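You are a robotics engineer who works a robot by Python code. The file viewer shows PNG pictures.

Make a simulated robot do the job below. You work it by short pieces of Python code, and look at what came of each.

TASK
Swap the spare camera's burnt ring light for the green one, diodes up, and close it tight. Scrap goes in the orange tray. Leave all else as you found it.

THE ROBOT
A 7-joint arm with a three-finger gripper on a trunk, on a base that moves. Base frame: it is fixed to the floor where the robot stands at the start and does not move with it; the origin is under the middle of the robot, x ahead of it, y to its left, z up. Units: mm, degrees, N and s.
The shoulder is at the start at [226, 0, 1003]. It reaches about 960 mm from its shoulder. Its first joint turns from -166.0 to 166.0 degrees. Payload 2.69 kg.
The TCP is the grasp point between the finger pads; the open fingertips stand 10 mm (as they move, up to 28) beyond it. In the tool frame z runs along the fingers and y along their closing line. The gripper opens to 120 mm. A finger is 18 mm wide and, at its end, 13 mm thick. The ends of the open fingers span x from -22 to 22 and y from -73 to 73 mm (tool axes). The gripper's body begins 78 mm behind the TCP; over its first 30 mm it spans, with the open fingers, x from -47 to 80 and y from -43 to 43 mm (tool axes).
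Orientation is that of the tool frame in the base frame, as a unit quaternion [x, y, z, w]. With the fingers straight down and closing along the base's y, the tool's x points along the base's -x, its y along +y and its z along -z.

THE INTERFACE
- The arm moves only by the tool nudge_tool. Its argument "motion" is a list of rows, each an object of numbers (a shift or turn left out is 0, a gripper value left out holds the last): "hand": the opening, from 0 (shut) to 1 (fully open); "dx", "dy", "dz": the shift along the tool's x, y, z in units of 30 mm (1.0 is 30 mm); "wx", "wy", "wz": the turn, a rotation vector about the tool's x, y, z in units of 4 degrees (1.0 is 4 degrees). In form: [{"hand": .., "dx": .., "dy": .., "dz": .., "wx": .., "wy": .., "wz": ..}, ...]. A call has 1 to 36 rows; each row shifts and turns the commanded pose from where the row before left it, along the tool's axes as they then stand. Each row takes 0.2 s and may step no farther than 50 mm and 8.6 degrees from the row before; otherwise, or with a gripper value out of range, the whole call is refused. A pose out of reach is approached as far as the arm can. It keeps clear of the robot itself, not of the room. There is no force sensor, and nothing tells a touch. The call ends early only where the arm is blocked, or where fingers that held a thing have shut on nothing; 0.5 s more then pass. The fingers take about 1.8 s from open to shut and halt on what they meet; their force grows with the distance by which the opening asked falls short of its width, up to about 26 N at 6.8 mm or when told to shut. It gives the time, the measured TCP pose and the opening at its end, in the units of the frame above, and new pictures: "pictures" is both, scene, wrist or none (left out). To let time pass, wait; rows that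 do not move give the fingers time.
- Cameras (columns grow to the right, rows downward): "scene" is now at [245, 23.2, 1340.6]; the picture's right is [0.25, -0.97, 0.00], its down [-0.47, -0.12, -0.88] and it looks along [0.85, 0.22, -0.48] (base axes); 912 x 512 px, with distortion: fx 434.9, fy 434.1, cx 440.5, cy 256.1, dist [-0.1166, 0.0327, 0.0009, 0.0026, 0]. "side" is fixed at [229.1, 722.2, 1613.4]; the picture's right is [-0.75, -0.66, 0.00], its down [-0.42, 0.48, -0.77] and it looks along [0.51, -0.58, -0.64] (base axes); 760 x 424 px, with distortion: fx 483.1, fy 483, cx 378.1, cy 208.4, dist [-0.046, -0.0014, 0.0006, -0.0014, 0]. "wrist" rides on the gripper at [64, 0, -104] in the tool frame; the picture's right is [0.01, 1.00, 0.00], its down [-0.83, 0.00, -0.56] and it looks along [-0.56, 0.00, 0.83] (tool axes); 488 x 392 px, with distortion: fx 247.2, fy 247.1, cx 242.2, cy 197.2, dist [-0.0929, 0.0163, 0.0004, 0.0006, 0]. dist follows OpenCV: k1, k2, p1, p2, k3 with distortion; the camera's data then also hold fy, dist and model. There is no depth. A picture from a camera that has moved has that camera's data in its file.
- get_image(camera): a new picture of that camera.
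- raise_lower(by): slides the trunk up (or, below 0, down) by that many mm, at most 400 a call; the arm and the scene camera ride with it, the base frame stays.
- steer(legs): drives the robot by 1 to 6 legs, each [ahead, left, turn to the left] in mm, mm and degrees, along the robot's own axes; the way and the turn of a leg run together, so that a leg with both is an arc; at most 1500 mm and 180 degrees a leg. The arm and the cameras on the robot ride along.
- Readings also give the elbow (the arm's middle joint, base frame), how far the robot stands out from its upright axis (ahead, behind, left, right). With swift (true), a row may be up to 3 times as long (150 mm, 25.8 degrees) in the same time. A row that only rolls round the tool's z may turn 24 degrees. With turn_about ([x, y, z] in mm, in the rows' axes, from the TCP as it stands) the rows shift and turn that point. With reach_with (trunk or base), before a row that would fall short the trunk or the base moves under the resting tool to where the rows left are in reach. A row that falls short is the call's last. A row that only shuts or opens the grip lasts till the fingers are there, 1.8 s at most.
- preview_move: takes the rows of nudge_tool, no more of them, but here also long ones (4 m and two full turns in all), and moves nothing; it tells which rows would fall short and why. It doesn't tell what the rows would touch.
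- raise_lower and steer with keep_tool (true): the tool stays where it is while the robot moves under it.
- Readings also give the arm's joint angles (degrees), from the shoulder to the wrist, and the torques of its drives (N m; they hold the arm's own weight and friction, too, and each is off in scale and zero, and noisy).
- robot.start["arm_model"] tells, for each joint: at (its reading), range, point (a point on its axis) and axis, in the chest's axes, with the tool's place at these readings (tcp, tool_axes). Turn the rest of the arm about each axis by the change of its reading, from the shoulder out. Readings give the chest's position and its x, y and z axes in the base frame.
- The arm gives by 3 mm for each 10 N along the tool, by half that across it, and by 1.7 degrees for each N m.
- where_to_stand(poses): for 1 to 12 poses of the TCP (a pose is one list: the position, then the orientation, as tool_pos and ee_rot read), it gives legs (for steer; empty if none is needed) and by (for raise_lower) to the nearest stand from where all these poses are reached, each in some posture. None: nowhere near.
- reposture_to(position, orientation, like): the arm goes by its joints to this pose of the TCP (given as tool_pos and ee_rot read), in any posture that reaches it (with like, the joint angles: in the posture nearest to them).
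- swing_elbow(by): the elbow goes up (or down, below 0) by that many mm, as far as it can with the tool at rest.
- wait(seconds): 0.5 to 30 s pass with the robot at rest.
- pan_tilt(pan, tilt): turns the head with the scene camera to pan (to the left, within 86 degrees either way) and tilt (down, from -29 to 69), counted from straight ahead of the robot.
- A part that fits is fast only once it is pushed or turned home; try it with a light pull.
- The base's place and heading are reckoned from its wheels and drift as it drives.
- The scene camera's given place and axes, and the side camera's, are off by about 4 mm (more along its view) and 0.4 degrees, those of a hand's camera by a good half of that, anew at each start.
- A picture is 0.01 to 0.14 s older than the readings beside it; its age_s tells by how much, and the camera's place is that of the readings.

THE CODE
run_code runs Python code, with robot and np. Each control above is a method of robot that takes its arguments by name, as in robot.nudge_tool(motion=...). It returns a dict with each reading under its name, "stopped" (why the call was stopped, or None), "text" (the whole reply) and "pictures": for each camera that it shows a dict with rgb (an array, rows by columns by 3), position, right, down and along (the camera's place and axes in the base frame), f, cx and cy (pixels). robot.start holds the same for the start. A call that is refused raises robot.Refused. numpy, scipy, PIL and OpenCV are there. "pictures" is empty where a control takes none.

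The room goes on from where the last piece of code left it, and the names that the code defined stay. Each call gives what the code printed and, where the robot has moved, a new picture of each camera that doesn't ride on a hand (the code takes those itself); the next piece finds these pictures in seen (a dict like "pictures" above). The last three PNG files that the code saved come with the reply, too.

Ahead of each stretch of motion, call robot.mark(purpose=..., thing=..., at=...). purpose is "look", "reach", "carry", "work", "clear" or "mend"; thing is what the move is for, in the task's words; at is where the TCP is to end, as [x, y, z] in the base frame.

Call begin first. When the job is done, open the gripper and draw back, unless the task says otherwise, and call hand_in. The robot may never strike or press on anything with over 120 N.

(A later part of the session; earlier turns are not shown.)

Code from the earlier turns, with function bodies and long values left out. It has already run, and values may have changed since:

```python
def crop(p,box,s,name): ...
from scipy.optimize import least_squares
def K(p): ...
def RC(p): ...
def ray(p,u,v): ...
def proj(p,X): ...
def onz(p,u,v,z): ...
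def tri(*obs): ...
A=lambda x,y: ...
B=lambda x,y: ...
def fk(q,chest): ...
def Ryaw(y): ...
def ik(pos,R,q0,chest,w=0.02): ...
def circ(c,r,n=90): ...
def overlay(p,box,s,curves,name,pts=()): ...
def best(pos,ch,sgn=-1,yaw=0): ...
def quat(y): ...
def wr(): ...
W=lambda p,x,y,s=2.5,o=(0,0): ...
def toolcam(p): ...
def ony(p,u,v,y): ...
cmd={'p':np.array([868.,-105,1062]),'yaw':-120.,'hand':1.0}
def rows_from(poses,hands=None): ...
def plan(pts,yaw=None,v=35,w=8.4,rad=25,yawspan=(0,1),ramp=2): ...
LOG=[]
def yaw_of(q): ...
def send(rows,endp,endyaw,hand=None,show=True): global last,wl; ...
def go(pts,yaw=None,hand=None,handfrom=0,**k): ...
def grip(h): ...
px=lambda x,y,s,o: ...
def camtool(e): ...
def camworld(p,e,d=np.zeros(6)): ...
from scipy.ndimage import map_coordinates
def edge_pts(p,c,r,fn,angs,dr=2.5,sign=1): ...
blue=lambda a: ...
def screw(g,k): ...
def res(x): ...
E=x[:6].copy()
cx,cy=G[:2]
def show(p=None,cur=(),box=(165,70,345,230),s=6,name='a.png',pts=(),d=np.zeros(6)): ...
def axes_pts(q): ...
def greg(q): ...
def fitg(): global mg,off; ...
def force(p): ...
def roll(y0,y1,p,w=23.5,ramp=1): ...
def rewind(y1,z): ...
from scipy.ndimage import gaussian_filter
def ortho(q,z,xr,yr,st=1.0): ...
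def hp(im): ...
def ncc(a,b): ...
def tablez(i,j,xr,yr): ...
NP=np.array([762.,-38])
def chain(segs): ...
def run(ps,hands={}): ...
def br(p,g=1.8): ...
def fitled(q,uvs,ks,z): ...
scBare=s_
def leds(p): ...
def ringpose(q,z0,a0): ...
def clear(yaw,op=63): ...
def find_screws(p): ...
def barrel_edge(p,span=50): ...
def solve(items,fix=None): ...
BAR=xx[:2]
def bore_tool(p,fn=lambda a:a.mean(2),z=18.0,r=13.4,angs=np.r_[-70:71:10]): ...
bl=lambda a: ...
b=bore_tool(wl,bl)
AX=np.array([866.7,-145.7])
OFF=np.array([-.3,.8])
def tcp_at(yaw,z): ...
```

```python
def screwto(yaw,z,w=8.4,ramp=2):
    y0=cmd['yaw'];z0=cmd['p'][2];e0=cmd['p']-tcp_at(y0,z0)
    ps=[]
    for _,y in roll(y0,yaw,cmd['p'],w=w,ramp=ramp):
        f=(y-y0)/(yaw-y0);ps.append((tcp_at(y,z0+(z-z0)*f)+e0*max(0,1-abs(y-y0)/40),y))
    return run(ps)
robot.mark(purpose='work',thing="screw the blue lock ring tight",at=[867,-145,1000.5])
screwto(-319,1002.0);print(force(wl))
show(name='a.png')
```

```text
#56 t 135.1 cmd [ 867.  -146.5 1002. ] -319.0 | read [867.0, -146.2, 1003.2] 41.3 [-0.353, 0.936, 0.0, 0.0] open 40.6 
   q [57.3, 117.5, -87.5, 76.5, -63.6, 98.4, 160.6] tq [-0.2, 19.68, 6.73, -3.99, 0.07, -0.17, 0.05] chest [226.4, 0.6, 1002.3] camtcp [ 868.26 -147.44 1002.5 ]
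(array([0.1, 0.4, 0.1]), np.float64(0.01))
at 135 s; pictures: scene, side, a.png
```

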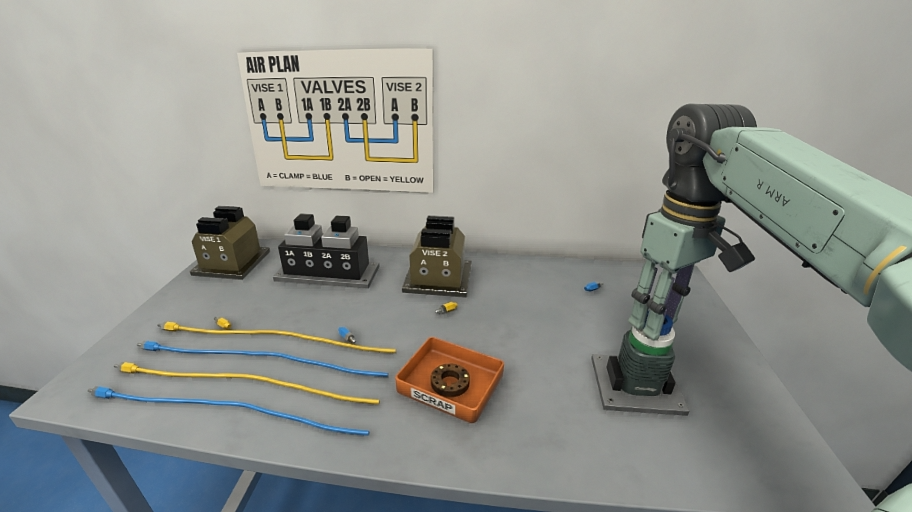

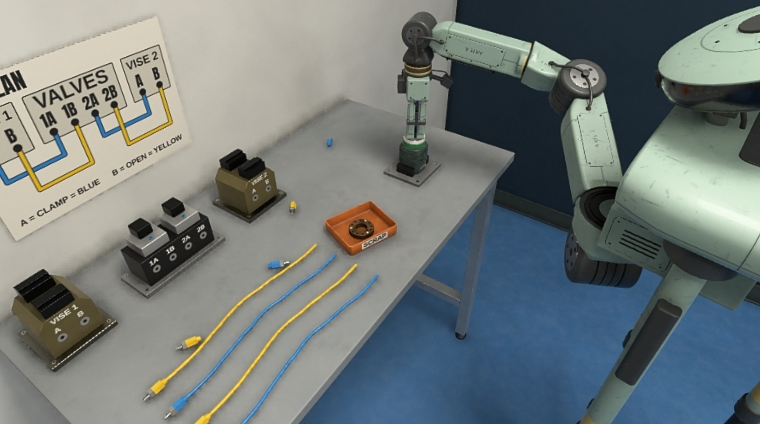

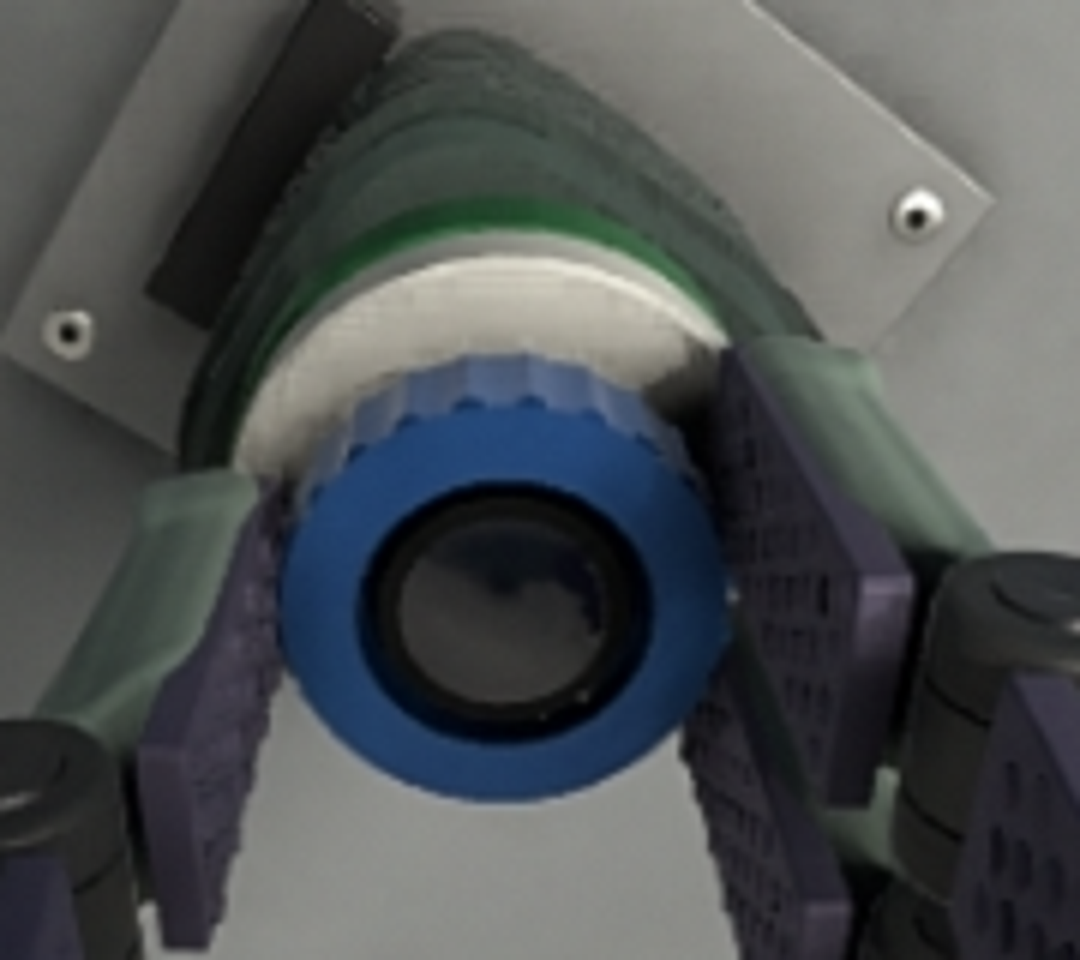

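```python
def circfit(q,uv,z):
    X=np.array([onz(q,*u,z)[:2] for u in uv])
    s=least_squares(lambda c:np.linalg.norm(X-c[:2],axis=1)-c[2],[0,0,12],loss='soft_l1',f_scale=.1);return s.x
def rise(p):
    q=camtool(E);q['rgb']=p['rgb']
    b=circfit(q,edge_pts(q,(0,.3,18),13.4,lambda a:a.mean(2),np.arange(0,360,8),dr=2),18)
    l=circfit(q,edge_pts(q,(b[0],b[1],18),9.6,lambda a:-np.log(a.mean(2)+5),np.arange(0,360,8),dr=2),18)
    return b.round(2),l.round(2),round(l[0]-b[0],2)
for i in (2,3,6,7,11,12,16,17,5,10,15,55,56): print(i,rise(LOG[i]))
AX=np.array([866.7,-145.7])
def regrip(z,yaw=11):
    global OFF
    p0=cmd['p'].copy();y0=cmd['yaw'];OFF=np.array([0,.6]);p1=tcp_at(yaw,z)
    ps=[(p0,y0),(p1,y0+6)]+roll(y0+6,yaw,p1)
    run(ps,{0:0.44});grip(0.25)
    r_=rise(wl);print(force(wl),r_);OFF=r_[0][:2].copy()
regrip(1003.0)
screwto(-319,1001.2);print(force(wl),rise(wl))
show(name='a.png')
```

```text
2 (array([ 0.09, -0.04, 13.49]), array([ 0.1 , -0.09, 10.64]), np.float64(0.01))
3 (array([-0.32,  0.39, 13.47]), array([-0.32,  0.57, 10.62]), np.float64(-0.0))
6 (array([ 0.77, -0.39, 13.36]), array([ 1.49, -0.3 , 10.55]), np.float64(0.72))
7 (array([ 0.79, -0.1 , 13.35]), array([ 1.48,  0.05, 10.46]), np.float64(0.69))
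11 (array([ 0.6 ,  0.36, 13.38]), array([ 1.5 ,  0.63, 10.74]), np.float64(0.9))
12 (array([ 1.04,  0.57, 13.36]), array([ 2.2 ,  0.75, 10.44]), np.float64(1.16))
16 (array([-0.16,  0.05, 13.56]), array([0.83, 0.03, 9.59]), np.float64(0.98))
17 (array([-0.05,  0.63, 13.55]), array([0.94, 0.6 , 9.57]), np.float64(0.99))
5 (array([-0.92,  0.68, 13.44]), array([-0.15,  0.82, 10.59]), np.float64(0.77))
10 (array([ 0.8 , -0.07, 13.36]), array([ 2.15,  0.06, 10.32]), np.float64(1.35))
15 (array([ 1.73,  0.61, 13.35]), array([2.77, 0.56, 9.41]), np.float64(1.05))
55 (array([-0.65,  0.84, 13.58]), array([0.61, 0.76, 9.47]), np.float64(1.25))
56 (array([-0.7 ,  0.87, 13.56]), array([-0.12,  0.86,  9.68]), np.float64(0.58))
#57 t 139.4 cmd [ 866.81 -146.29 1003.  ] 11.0 | read [867.7, -145.6, 1004.2] 11.0 [-0.096, 0.995, 0.001, 0.0] open 52.4 
   q [55.4, 106.7, -74.2, 76.4, -76.5, 108.7, -165.4] tq [0.37, 20.2, 7.1, -1.89, -0.04, -0.07, 0.07] chest [226.4, 0.6, 1002.8] camtcp [ 868.4  -144.96 1003.31]
#58 t 140.2 cmd [ 866.81 -146.29 1003.  ] 11.0 | read [867.5, -145.1, 1004.2] 11.0 [-0.096, 0.995, 0.002, 0.0] open 40.7 
   q [55.4, 106.7, -74.2, 76.4, -76.5, 108.7, -165.3] tq [0.74, 20.29, 7.05, -2.58, -0.48, 0.03, 0.05] chest [226.4, 0.7, 1002.8] camtcp [ 868.28 -144.35 1003.33]
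(array([ 0.3, -1.6,  0.1]), np.float64(0.01)) (array([ 0.37,  0.01, 13.43]), array([ 1.82,  0.1 , 10.28]), np.float64(1.46))
#59 t 150.1 cmd [ 866.99 -145.46 1001.2 ] -319.0 | read [867.9, -145.0, 1003.4] 41.1 [-0.351, 0.936, 0.0, 0.0] open 40.2 
   q [57.1, 117.0, -86.9, 76.6, -64.2, 98.8, 161.3] tq [-0.05, 22.42, 8.7, -4.99, -0.19, -0.36, 0.01] chest [226.6, 0.5, 1002.7] camtcp [ 868.72 -145.32 1001.8 ]
(array([ 1.1, -0.2,  6.1]), np.float64(-0.03)) (array([ 0.93, -0.02, 13.41]), array([ 1.79,  0.21, 10.58]), np.float64(0.86))
at 150 s; pictures: scene, side, a.png
```

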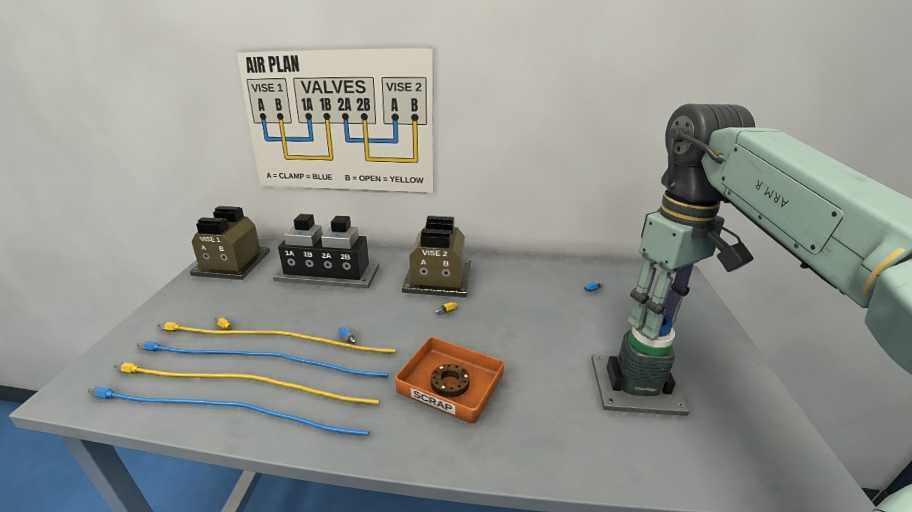

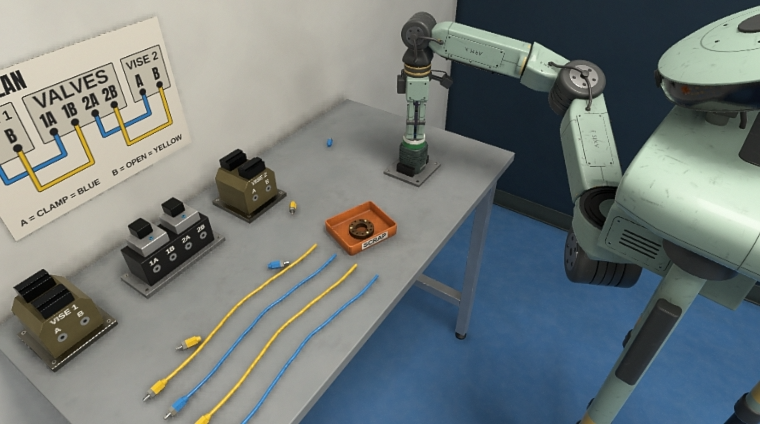

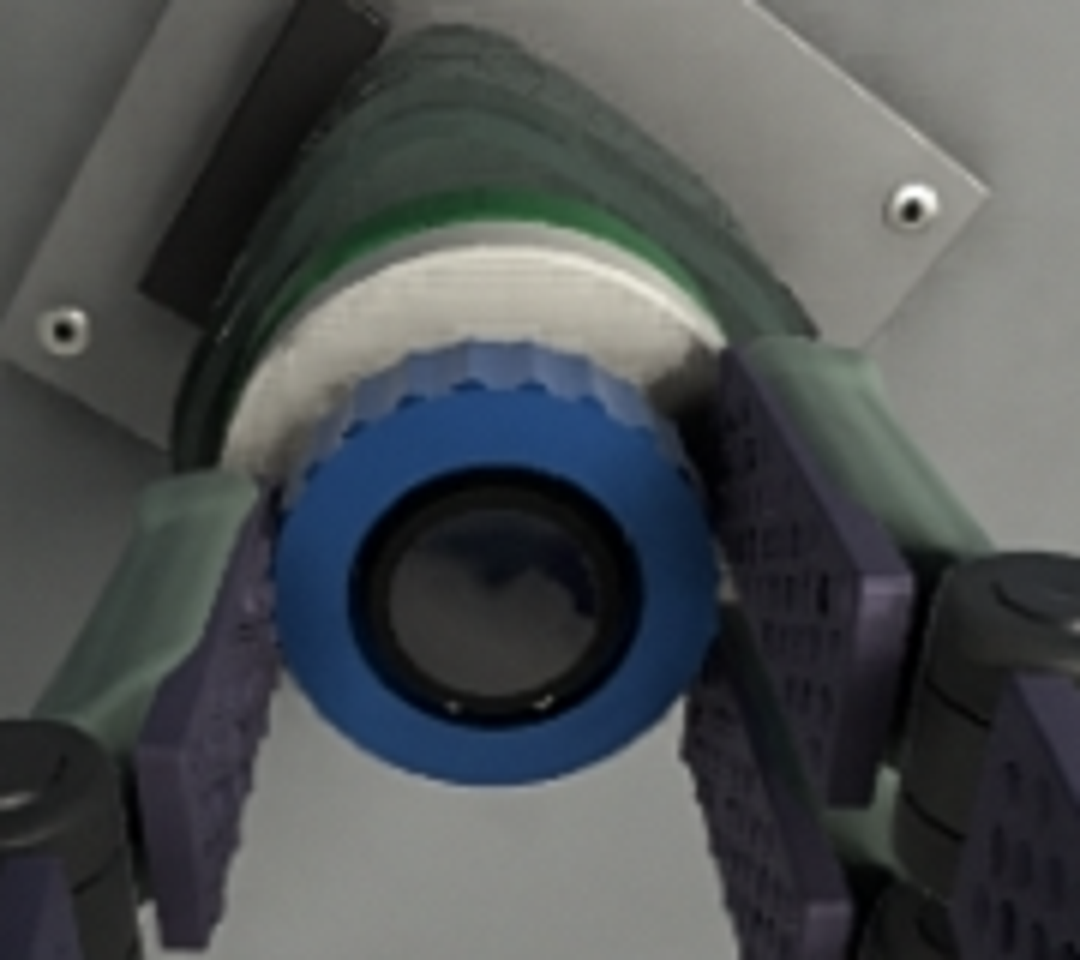

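```python
regrip(1001.2)
screwto(-270,999.9);print(force(wl),rise(wl))
if abs(force(wl)[1])<.15:
    screwto(-319,999.7,ramp=1);print(force(wl),rise(wl))
show(name='a.png')
```

```text
#60 t 155.0 cmd [ 866.81 -146.29 1001.2 ] 11.0 | read [867.6, -144.9, 1004.2] 10.9 [-0.095, 0.995, 0.001, -0.001] open 52.2 
   q [55.3, 106.6, -74.0, 76.5, -76.7, 109.0, -165.1] tq [0.34, 19.98, 7.04, -1.83, -0.09, -0.15, 0.06] chest [226.4, 0.6, 1001.9] camtcp [ 867.02 -145.6  1002.69]
#61 t 156.0 cmd [ 866.81 -146.29 1001.2 ] 11.0 | read [867.6, -144.8, 1004.1] 10.9 [-0.095, 0.995, 0.001, -0.001] open 40.7 
   q [55.3, 106.6, -74.0, 76.5, -76.7, 109.0, -165.1] tq [0.2, 20.64, 7.0, -2.16, -0.15, -0.04, 0.01] chest [226.4, 0.6, 1001.9] camtcp [ 867.02 -145.5  1002.59]
(array([-0.1, -0.4, -0.1]), np.float64(-0.03)) (array([ 0.47, -0.05, 13.29]), array([ 1.41,  0.16, 10.47]), np.float64(0.94))
#62 t 163.6 cmd [ 866.65 -145.23  999.9 ] -270.0 | read [867.6, -146.3, 1001.9] 90.0 [-0.707, 0.707, -0.001, -0.001] open 39.1 
   q [57.1, 115.6, -85.1, 76.8, -66.0, 100.1, 112.9] tq [-1.28, 22.04, 8.93, -3.5, 0.71, -0.3, 0.08] chest [226.7, 0.3, 1002.3] camtcp [ 867.8  -145.39 1000.92]
(array([-0.5,  2.9,  4.7]), np.float64(0.04)) (array([ 0.58, -0.07, 13.34]), array([ 0.83,  0.21, 10.39]), np.float64(0.25))
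#63 t 165.3 cmd [ 867.02 -145.35  999.7 ] -319.0 | read [867.4, -146.1, 1001.7] 41.1 [-0.351, 0.936, -0.001, -0.002] open 39.1 
   q [57.3, 117.2, -87.0, 76.8, -64.0, 98.8, 161.1] tq [-1.5, 22.01, 9.73, -3.93, 0.68, -0.43, 0.1] chest [225.8, -0.6, 1002.4] camtcp [ 867.5  -145.86 1001.62]
(array([0.1, 3.1, 6.2]), np.float64(0.06)) (array([ 0.57, -0.09, 13.33]), array([ 0.8 ,  0.06, 10.51]), np.float64(0.24))
at 165 s; pictures: scene, side, a.png
```

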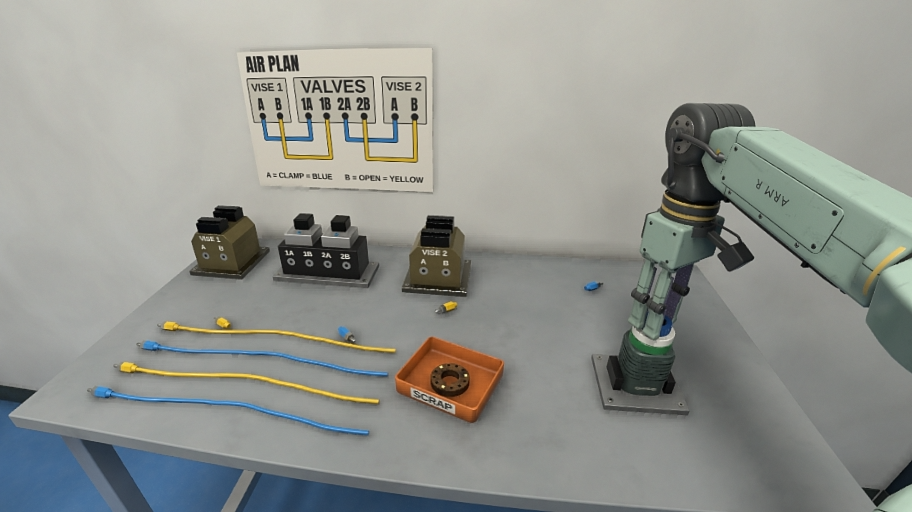

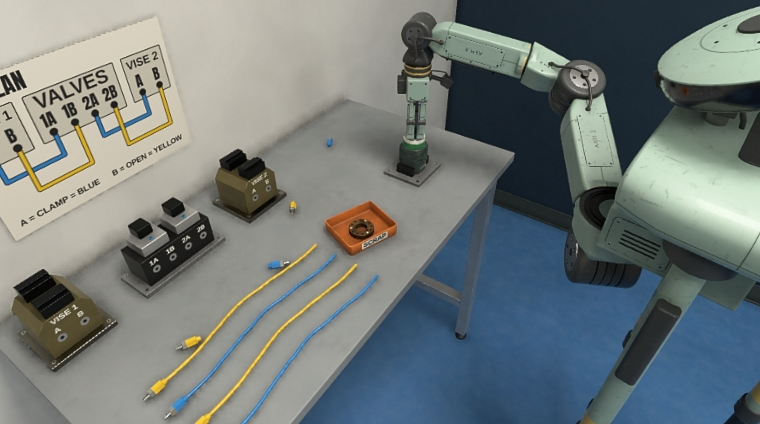

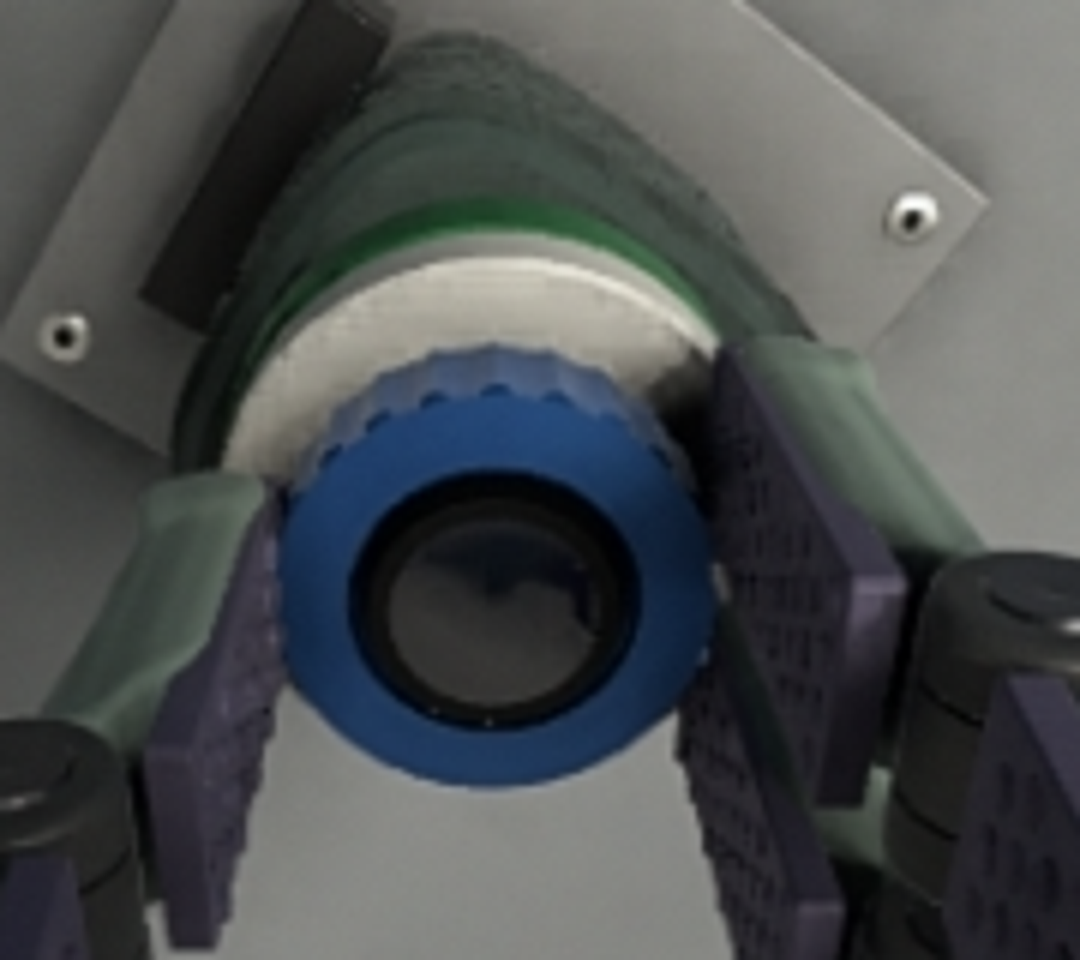

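```python
regrip(998.9,yaw=-130)
def tq7(n=5): return np.mean([robot.get_image(camera='wrist').get('joint torques',[np.nan]*7)[6] for _ in range(1)])
show(name='a.png')
screwto(-185,998.4);print(force(wl),rise(wl))
while force(wl)[1]<.15 and cmd['yaw']>-300:
    screwto(cmd['yaw']-12,cmd['p'][2]-.06,w=6,ramp=0);print(force(wl),rise(wl))
show(name='b.png')
```

```text
#64 t 168.1 cmd [ 866.24 -145.31  998.9 ] -130.0 | read [865.6, -145.8, 1003.1] -129.6 [0.905, 0.426, -0.001, -0.002] open 52.6 
   q [55.7, 107.7, -75.3, 76.6, -75.3, 107.8, -24.7] tq [-0.33, 19.78, 7.62, -2.46, -0.08, 0.01, 0.03] chest [225.4, -0.4, 1002.8] camtcp [ 867.65 -144.84 1001.81]
#65 t 168.9 cmd [ 866.24 -145.31  998.9 ] -130.0 | read [867.2, -144.6, 1004.1] -129.7 [0.905, 0.425, 0.0, -0.001] open 41.0 
   q [55.7, 107.7, -75.3, 76.6, -75.4, 107.7, -24.7] tq [-0.35, 20.19, 7.38, -1.43, 0.43, 0.21, 0.06] chest [225.6, -0.5, 1002.8] camtcp [ 868.34 -145.26 1001.75]
(array([-2. ,  1.5, -0.1]), np.float64(0.02)) (array([ 1.38, -0.08, 13.18]), array([2.1 , 0.49, 9.82]), np.float64(0.73))
#66 t 171.1 cmd [ 865.32 -145.66  998.4 ] -185.0 | read [866.8, -144.7, 1003.8] 175.1 [0.999, -0.043, 0.004, 0.002] open 39.0 
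   q [56.8, 111.2, -79.4, 77.2, -71.3, 103.9, 29.7] tq [-0.58, 19.27, 6.32, -1.21, 1.53, 1.43, 0.09] chest [225.7, -0.5, 1002.8] camtcp [ 867.75 -144.85 1002.58]
(array([-7.9,  3. , -1.8]), np.float64(0.05)) (array([ 1.61, -0.08, 13.19]), array([ 1.28, -0.08, 11.25]), np.float64(-0.33))
#67 t 171.8 cmd [ 865.36 -145.37  998.34] -197.0 | read [866.8, -144.7, 1003.7] 163.3 [0.989, -0.145, 0.004, 0.001] open 39.0 
   q [56.9, 112.1, -80.5, 77.2, -70.3, 103.2, 41.1] tq [-0.05, 19.81, 6.34, -1.64, 1.24, 1.67, 0.02] chest [225.8, -0.5, 1002.8] camtcp [ 868.89 -145.66 1001.58]
(array([-8.3,  1.8, -0.7]), np.float64(-0.02)) (array([ 1.6 , -0.11, 13.17]), array([ 1.47,  0.12, 11.08]), np.float64(-0.13))
#68 t 172.5 cmd [ 865.45 -145.1   998.28] -209.0 | read [866.9, -144.7, 1003.7] 151.3 [0.969, -0.248, 0.001, 0.0] open 39.0 
   q [56.9, 113.0, -81.7, 76.9, -69.1, 102.5, 52.7] tq [-1.02, 19.91, 7.39, -2.21, 1.21, 0.73, 0.06] chest [225.6, -0.6, 1002.8] camtcp [ 868.37 -144.61 1002.78]
(array([-4.9,  3. ,  0.6]), np.float64(0.02)) (array([ 1.59, -0.11, 13.17]), array([ 1.28, -0.04, 11.23]), np.float64(-0.32))
#69 t 173.2 cmd [ 865.61 -144.86  998.22] -221.0 | read [866.8, -144.6, 1003.6] 139.5 [0.938, -0.346, 0.002, 0.001] open 39.0 
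   q [57.1, 113.9, -82.8, 77.1, -68.1, 101.5, 64.3] tq [-0.47, 19.86, 6.87, -2.05, 1.06, 0.75, 0.06] chest [225.7, -0.5, 1002.8] camtcp [ 866.25 -143.68 1003.22]
(array([-4.8,  2.5, -0.4]), np.float64(0.02)) (array([ 1.6 , -0.11, 13.18]), array([ 1.48,  0.01, 11.06]), np.float64(-0.12))
#70 t 173.9 cmd [ 865.81 -144.65  998.16] -233.0 | read [866.8, -144.6, 1003.6] 127.6 [0.897, -0.441, 0.002, 0.0] open 39.0 
   q [57.2, 115.0, -84.0, 77.1, -66.9, 100.6, 75.8] tq [-0.26, 19.59, 6.87, -2.29, 0.92, 0.68, 0.12] chest [225.7, -0.6, 1002.8] camtcp [ 867.79 -144.   1002.07]
(array([-4.3,  2.1, -0.4]), np.float64(0.08)) (array([ 1.6 , -0.12, 13.19]), array([ 1.4 , -0.16, 11.05]), np.float64(-0.21))
#71 t 174.6 cmd [ 866.04 -144.48  998.1 ] -245.0 | read [866.0, -146.0, 1003.6] 115.9 [0.848, -0.531, 0.003, -0.001] open 39.0 
   q [57.4, 116.0, -85.2, 77.1, -65.7, 99.6, 87.0] tq [0.01, 18.45, 7.28, -2.81, 1.23, 0.82, 0.39] chest [225.7, -0.6, 1002.8] camtcp [ 869.09 -143.58 1002.14]
(array([-5.1,  2.6,  0.1]), np.float64(0.35)) (array([ 1.65, -0.11, 13.22]), array([ 1.5 , -0.62, 10.63]), np.float64(-0.15))
at 175 s; pictures: scene, side, a.png, b.png
```

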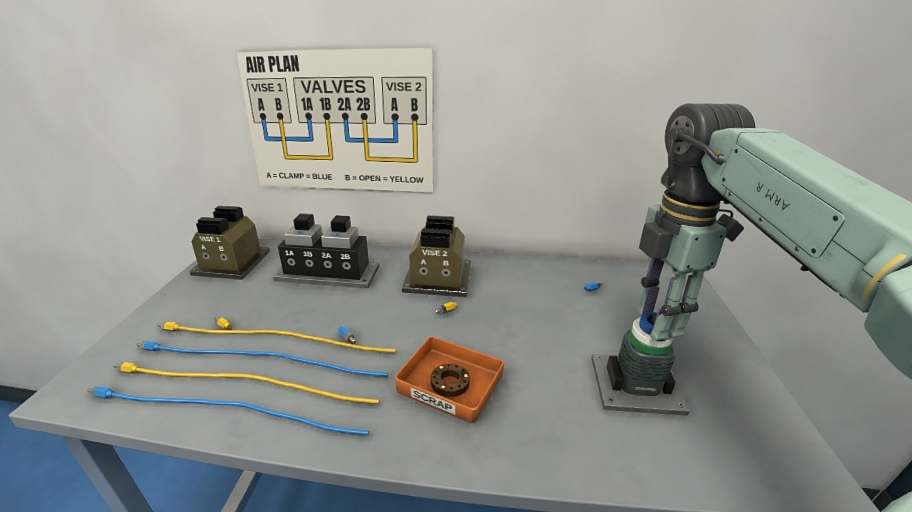

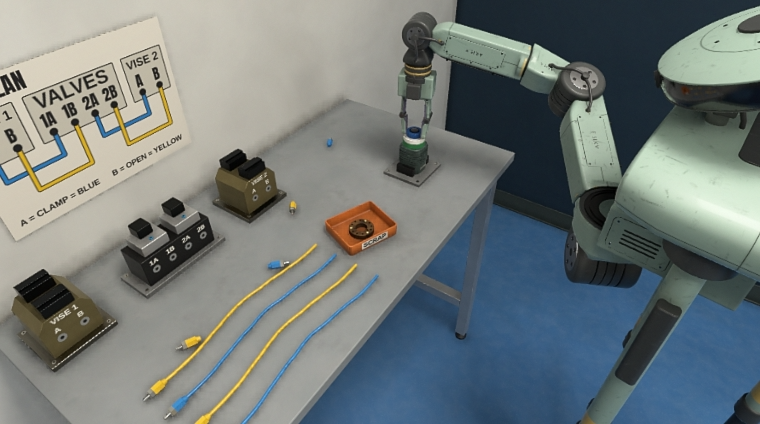

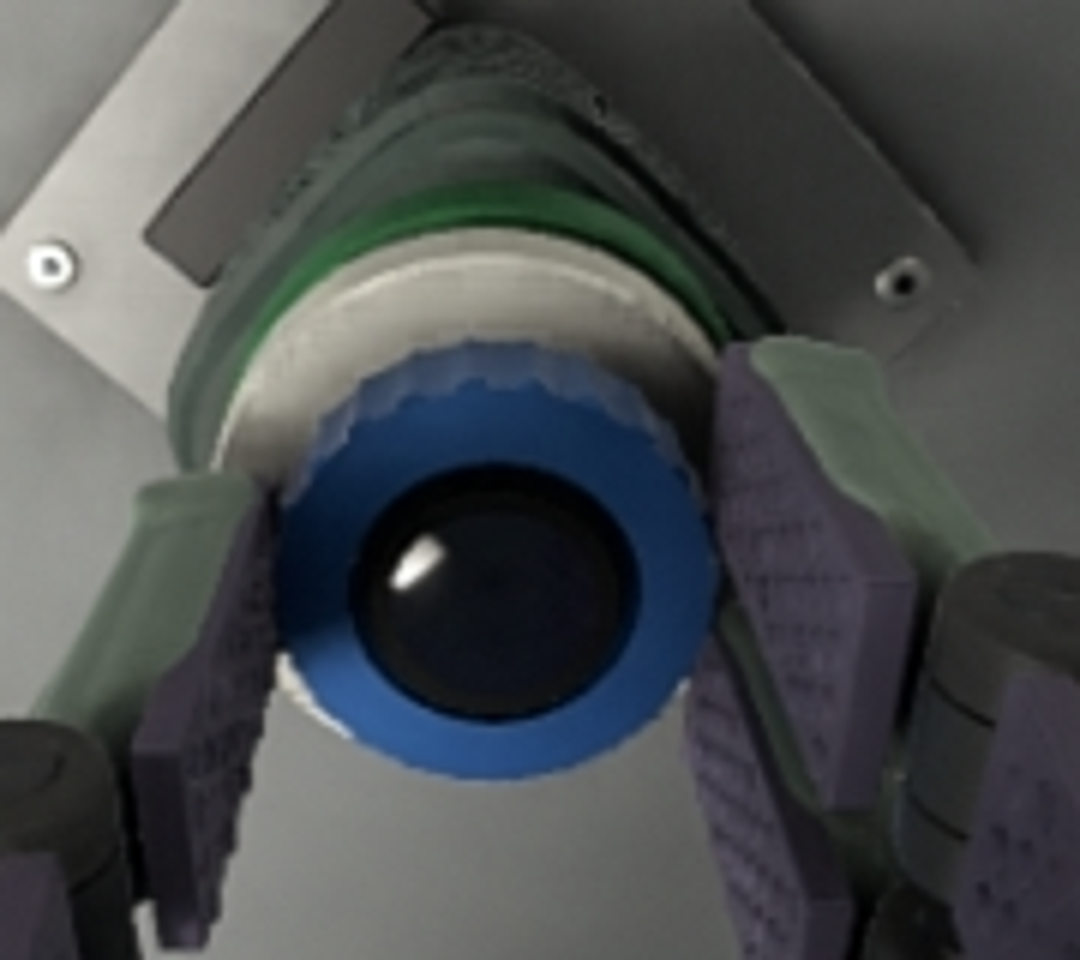

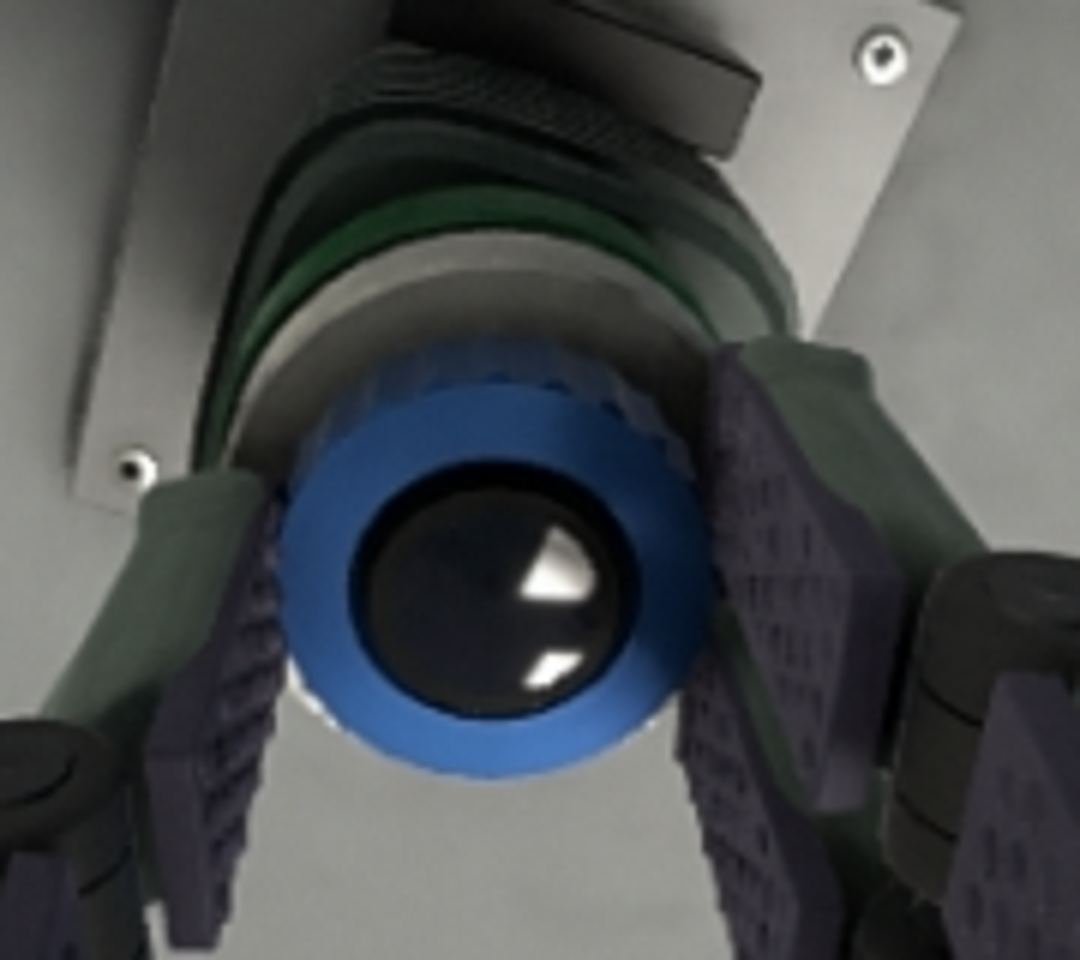

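```python
def ribs(p):
    q=camtool(E);q['rgb']=p['rgb'];b=rise(p)[0];a=np.radians(np.arange(-45,45,.25))
    v=0
    for r_ in(19.4,19.7,20.0):
        uv=proj(q,np.c_[b[0]+r_*np.cos(a),b[1]+r_*np.sin(a),np.full(len(a),18.)]);v=v+map_coordinates(p['rgb'].astype(float).mean(2),[uv[:,1],uv[:,0]],order=3)
    v=v-gaussian_filter(v,30);c=(v*np.exp(-1j*24*a)).mean();return round(np.degrees(np.angle(-c))/24,1),round(abs(c),1)
print([ribs(LOG[i]) for i in range(65,72)])
go([cmd['p']-[0,0,.03]],cmd['yaw']-7,w=3.6,ramp=0);print(force(wl),ribs(wl))
show(br(wl,1.4),name='b.png')
```

```text
[(np.float64(6.1), np.float64(9.0)), (np.float64(1.9), np.float64(1.0)), (np.float64(4.4), np.float64(1.6)), (np.float64(-0.4), np.float64(0.6)), (np.float64(1.5), np.float64(2.1)), (np.float64(1.7), np.float64(2.4)), (np.float64(1.4), np.float64(3.2))]
#72 t 175.5 cmd [ 866.04 -144.48  998.07] -252.0 | read [866.0, -145.6, 1003.6] 109.2 [0.815, -0.579, 0.003, 0.002] open 39.3 
   q [57.3, 116.6, -86.1, 77.1, -65.0, 99.2, 93.5] tq [0.58, 18.62, 7.31, -3.24, 1.03, 0.85, 0.56] chest [225.7, -0.5, 1002.8] camtcp [ 867.9  -144.07 1002.64]
(array([-4.9,  1.8,  0.8]), np.float64(0.52)) (np.float64(2.7), np.float64(3.3))
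at 175 s; pictures: scene, side, b.png
```

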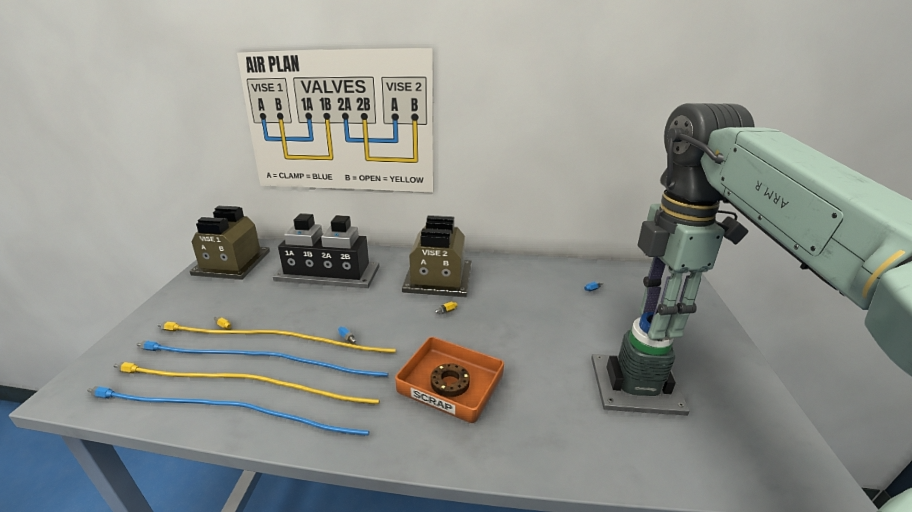

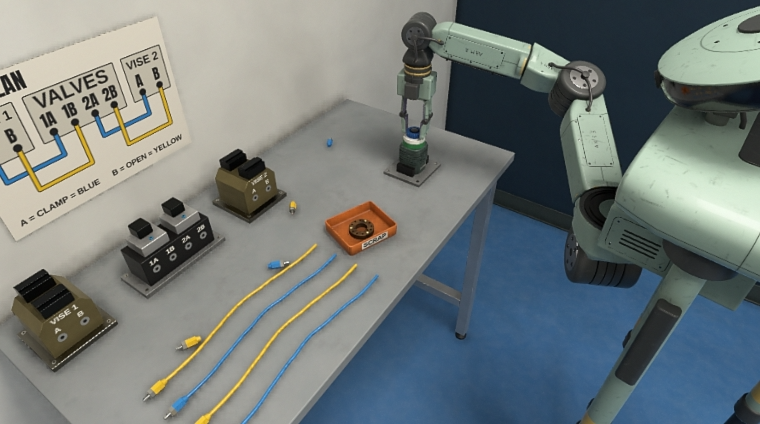

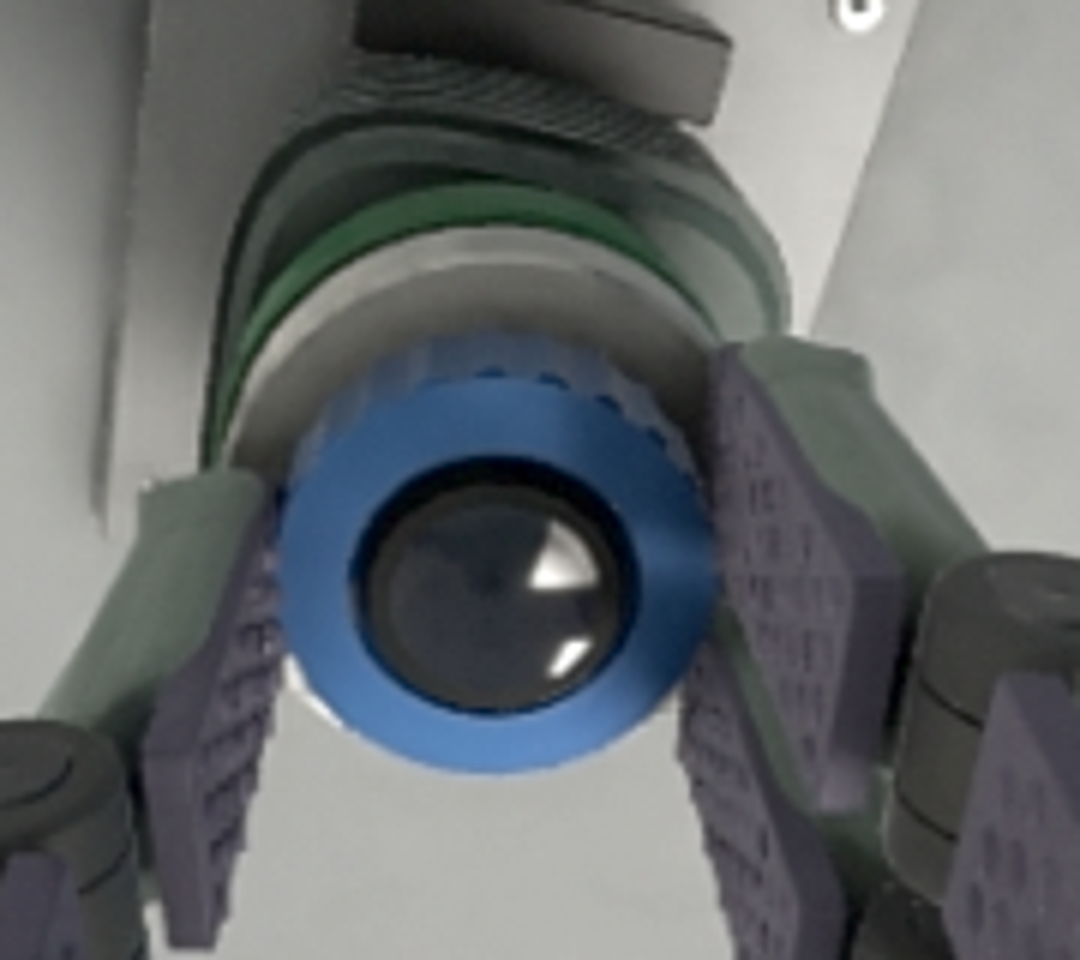

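```python
go([cmd['p']-[0,0,.03]],cmd['yaw']-7,w=3.6,ramp=0);print(force(wl),ribs(wl),rise(wl))
show(br(wl,1.4),name='b.png')
```

```text
#73 t 176.4 cmd [ 866.04 -144.48  998.04] -259.0 | read [867.1, -142.3, 1003.6] 101.9 [0.777, -0.63, 0.003, -0.001] open 39.5 
   q [57.2, 114.8, -83.9, 77.3, -66.9, 100.5, 101.8] tq [1.48, 20.71, 6.35, -3.6, -0.24, 0.72, 0.34] chest [226.2, -0.1, 1003.3] camtcp [ 867.89 -141.91 1002.78]
(array([-2.7, -2. ,  0.9]), np.float64(0.3)) (np.float64(-1.6), np.float64(0.2)) (array([-1.19,  0.79, 13.86]), array([-0.51,  0.5 ,  9.22]), np.float64(0.68))
at 176 s; pictures: scene, side, b.png
```

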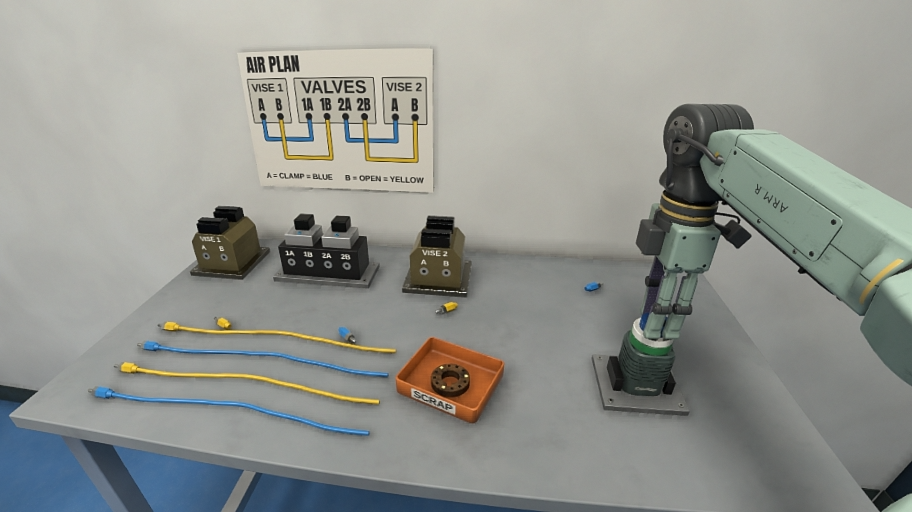

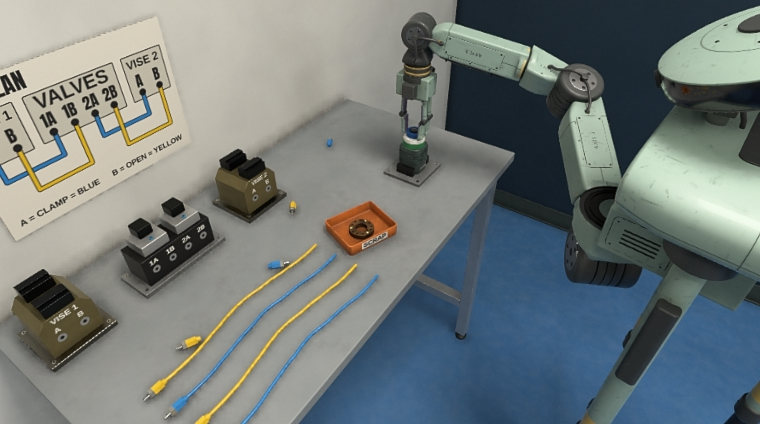

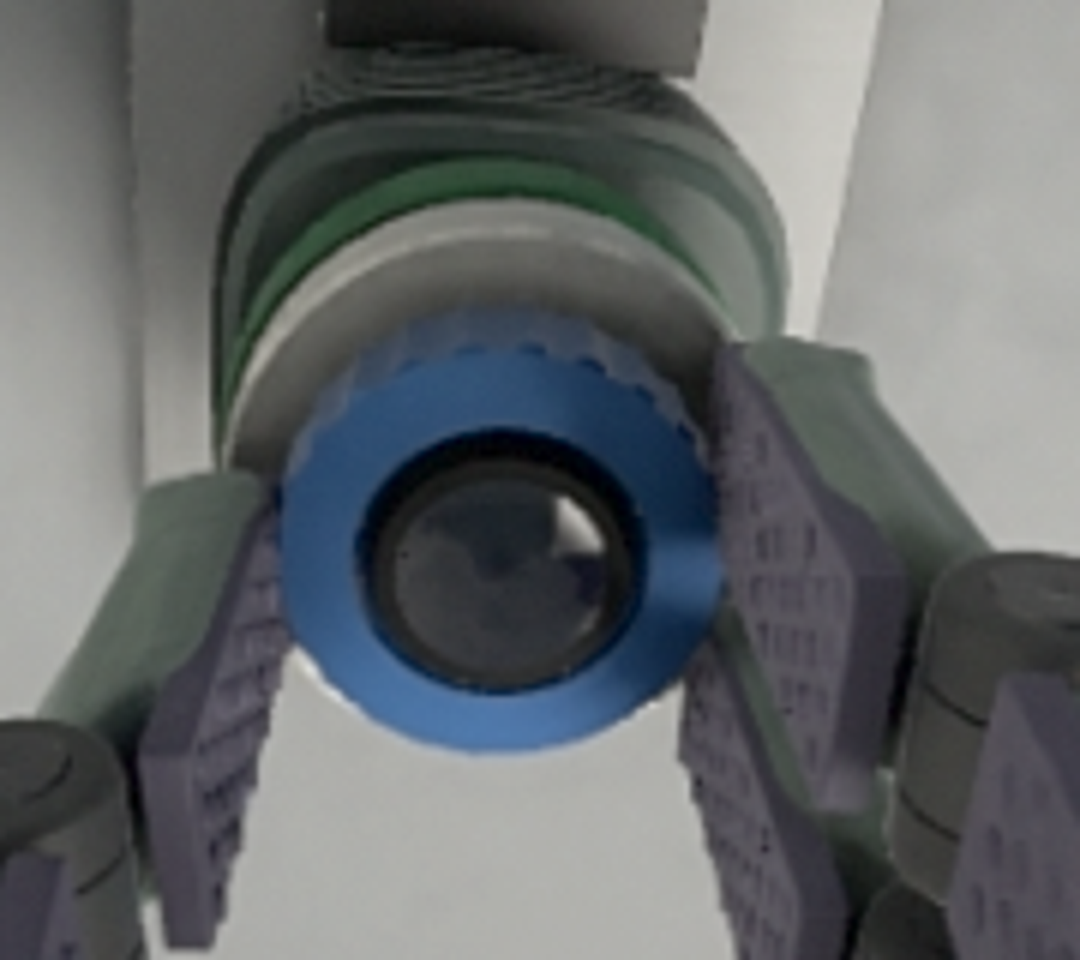

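```python
robot.mark(purpose='clear',thing="the spare camera",at=[790,-190,1075])
grip(0.55);wfin0=wl;print(force(wl))
show(name='a.png')
ps=plan([(866,-144.5,1058),(790,-190,1068)],v=30,rad=28)
t=robot.preview_move(motion=rows_from(ps))['text'];print(len(ps),t)
if 'every row' in t:
    run(ps,{1:1.0})
    crop(wl,(0,0,488,392),2.5,'b.png')
```

```text
#74 t 177.1 cmd [ 866.04 -144.48  998.04] -259.0 | read [867.6, -143.9, 1004.0] 101.4 [0.774, -0.633, 0.001, -0.002] open 65.6 
   q [57.4, 114.7, -83.8, 77.4, -66.9, 100.6, 102.2] tq [-0.37, 20.16, 6.82, -3.8, -0.09, 0.06, 0.02] chest [226.1, -0.3, 1003.4] camtcp [ 866.42 -143.38 1003.06]
(array([-0.4, -0.3,  0.6]), np.float64(-0.02))
7 every row is in reach
#75 t 179.0 cmd [ 790. -190. 1068.] -259.0 | read [789.6, -189.9, 1074.2] 101.0 [0.772, -0.636, 0.002, -0.001] open 120.0 
   q [70.8, 119.8, -75.1, 82.9, -61.1, 106.1, 99.2] tq [-0.6, 17.51, 6.31, -4.28, 0.01, 0.08, -0.01] chest [226.0, -0.2, 1003.4] camtcp [ 791.8  -189.29 1072.58]
at 179 s; pictures: scene, side, a.png, b.png
```

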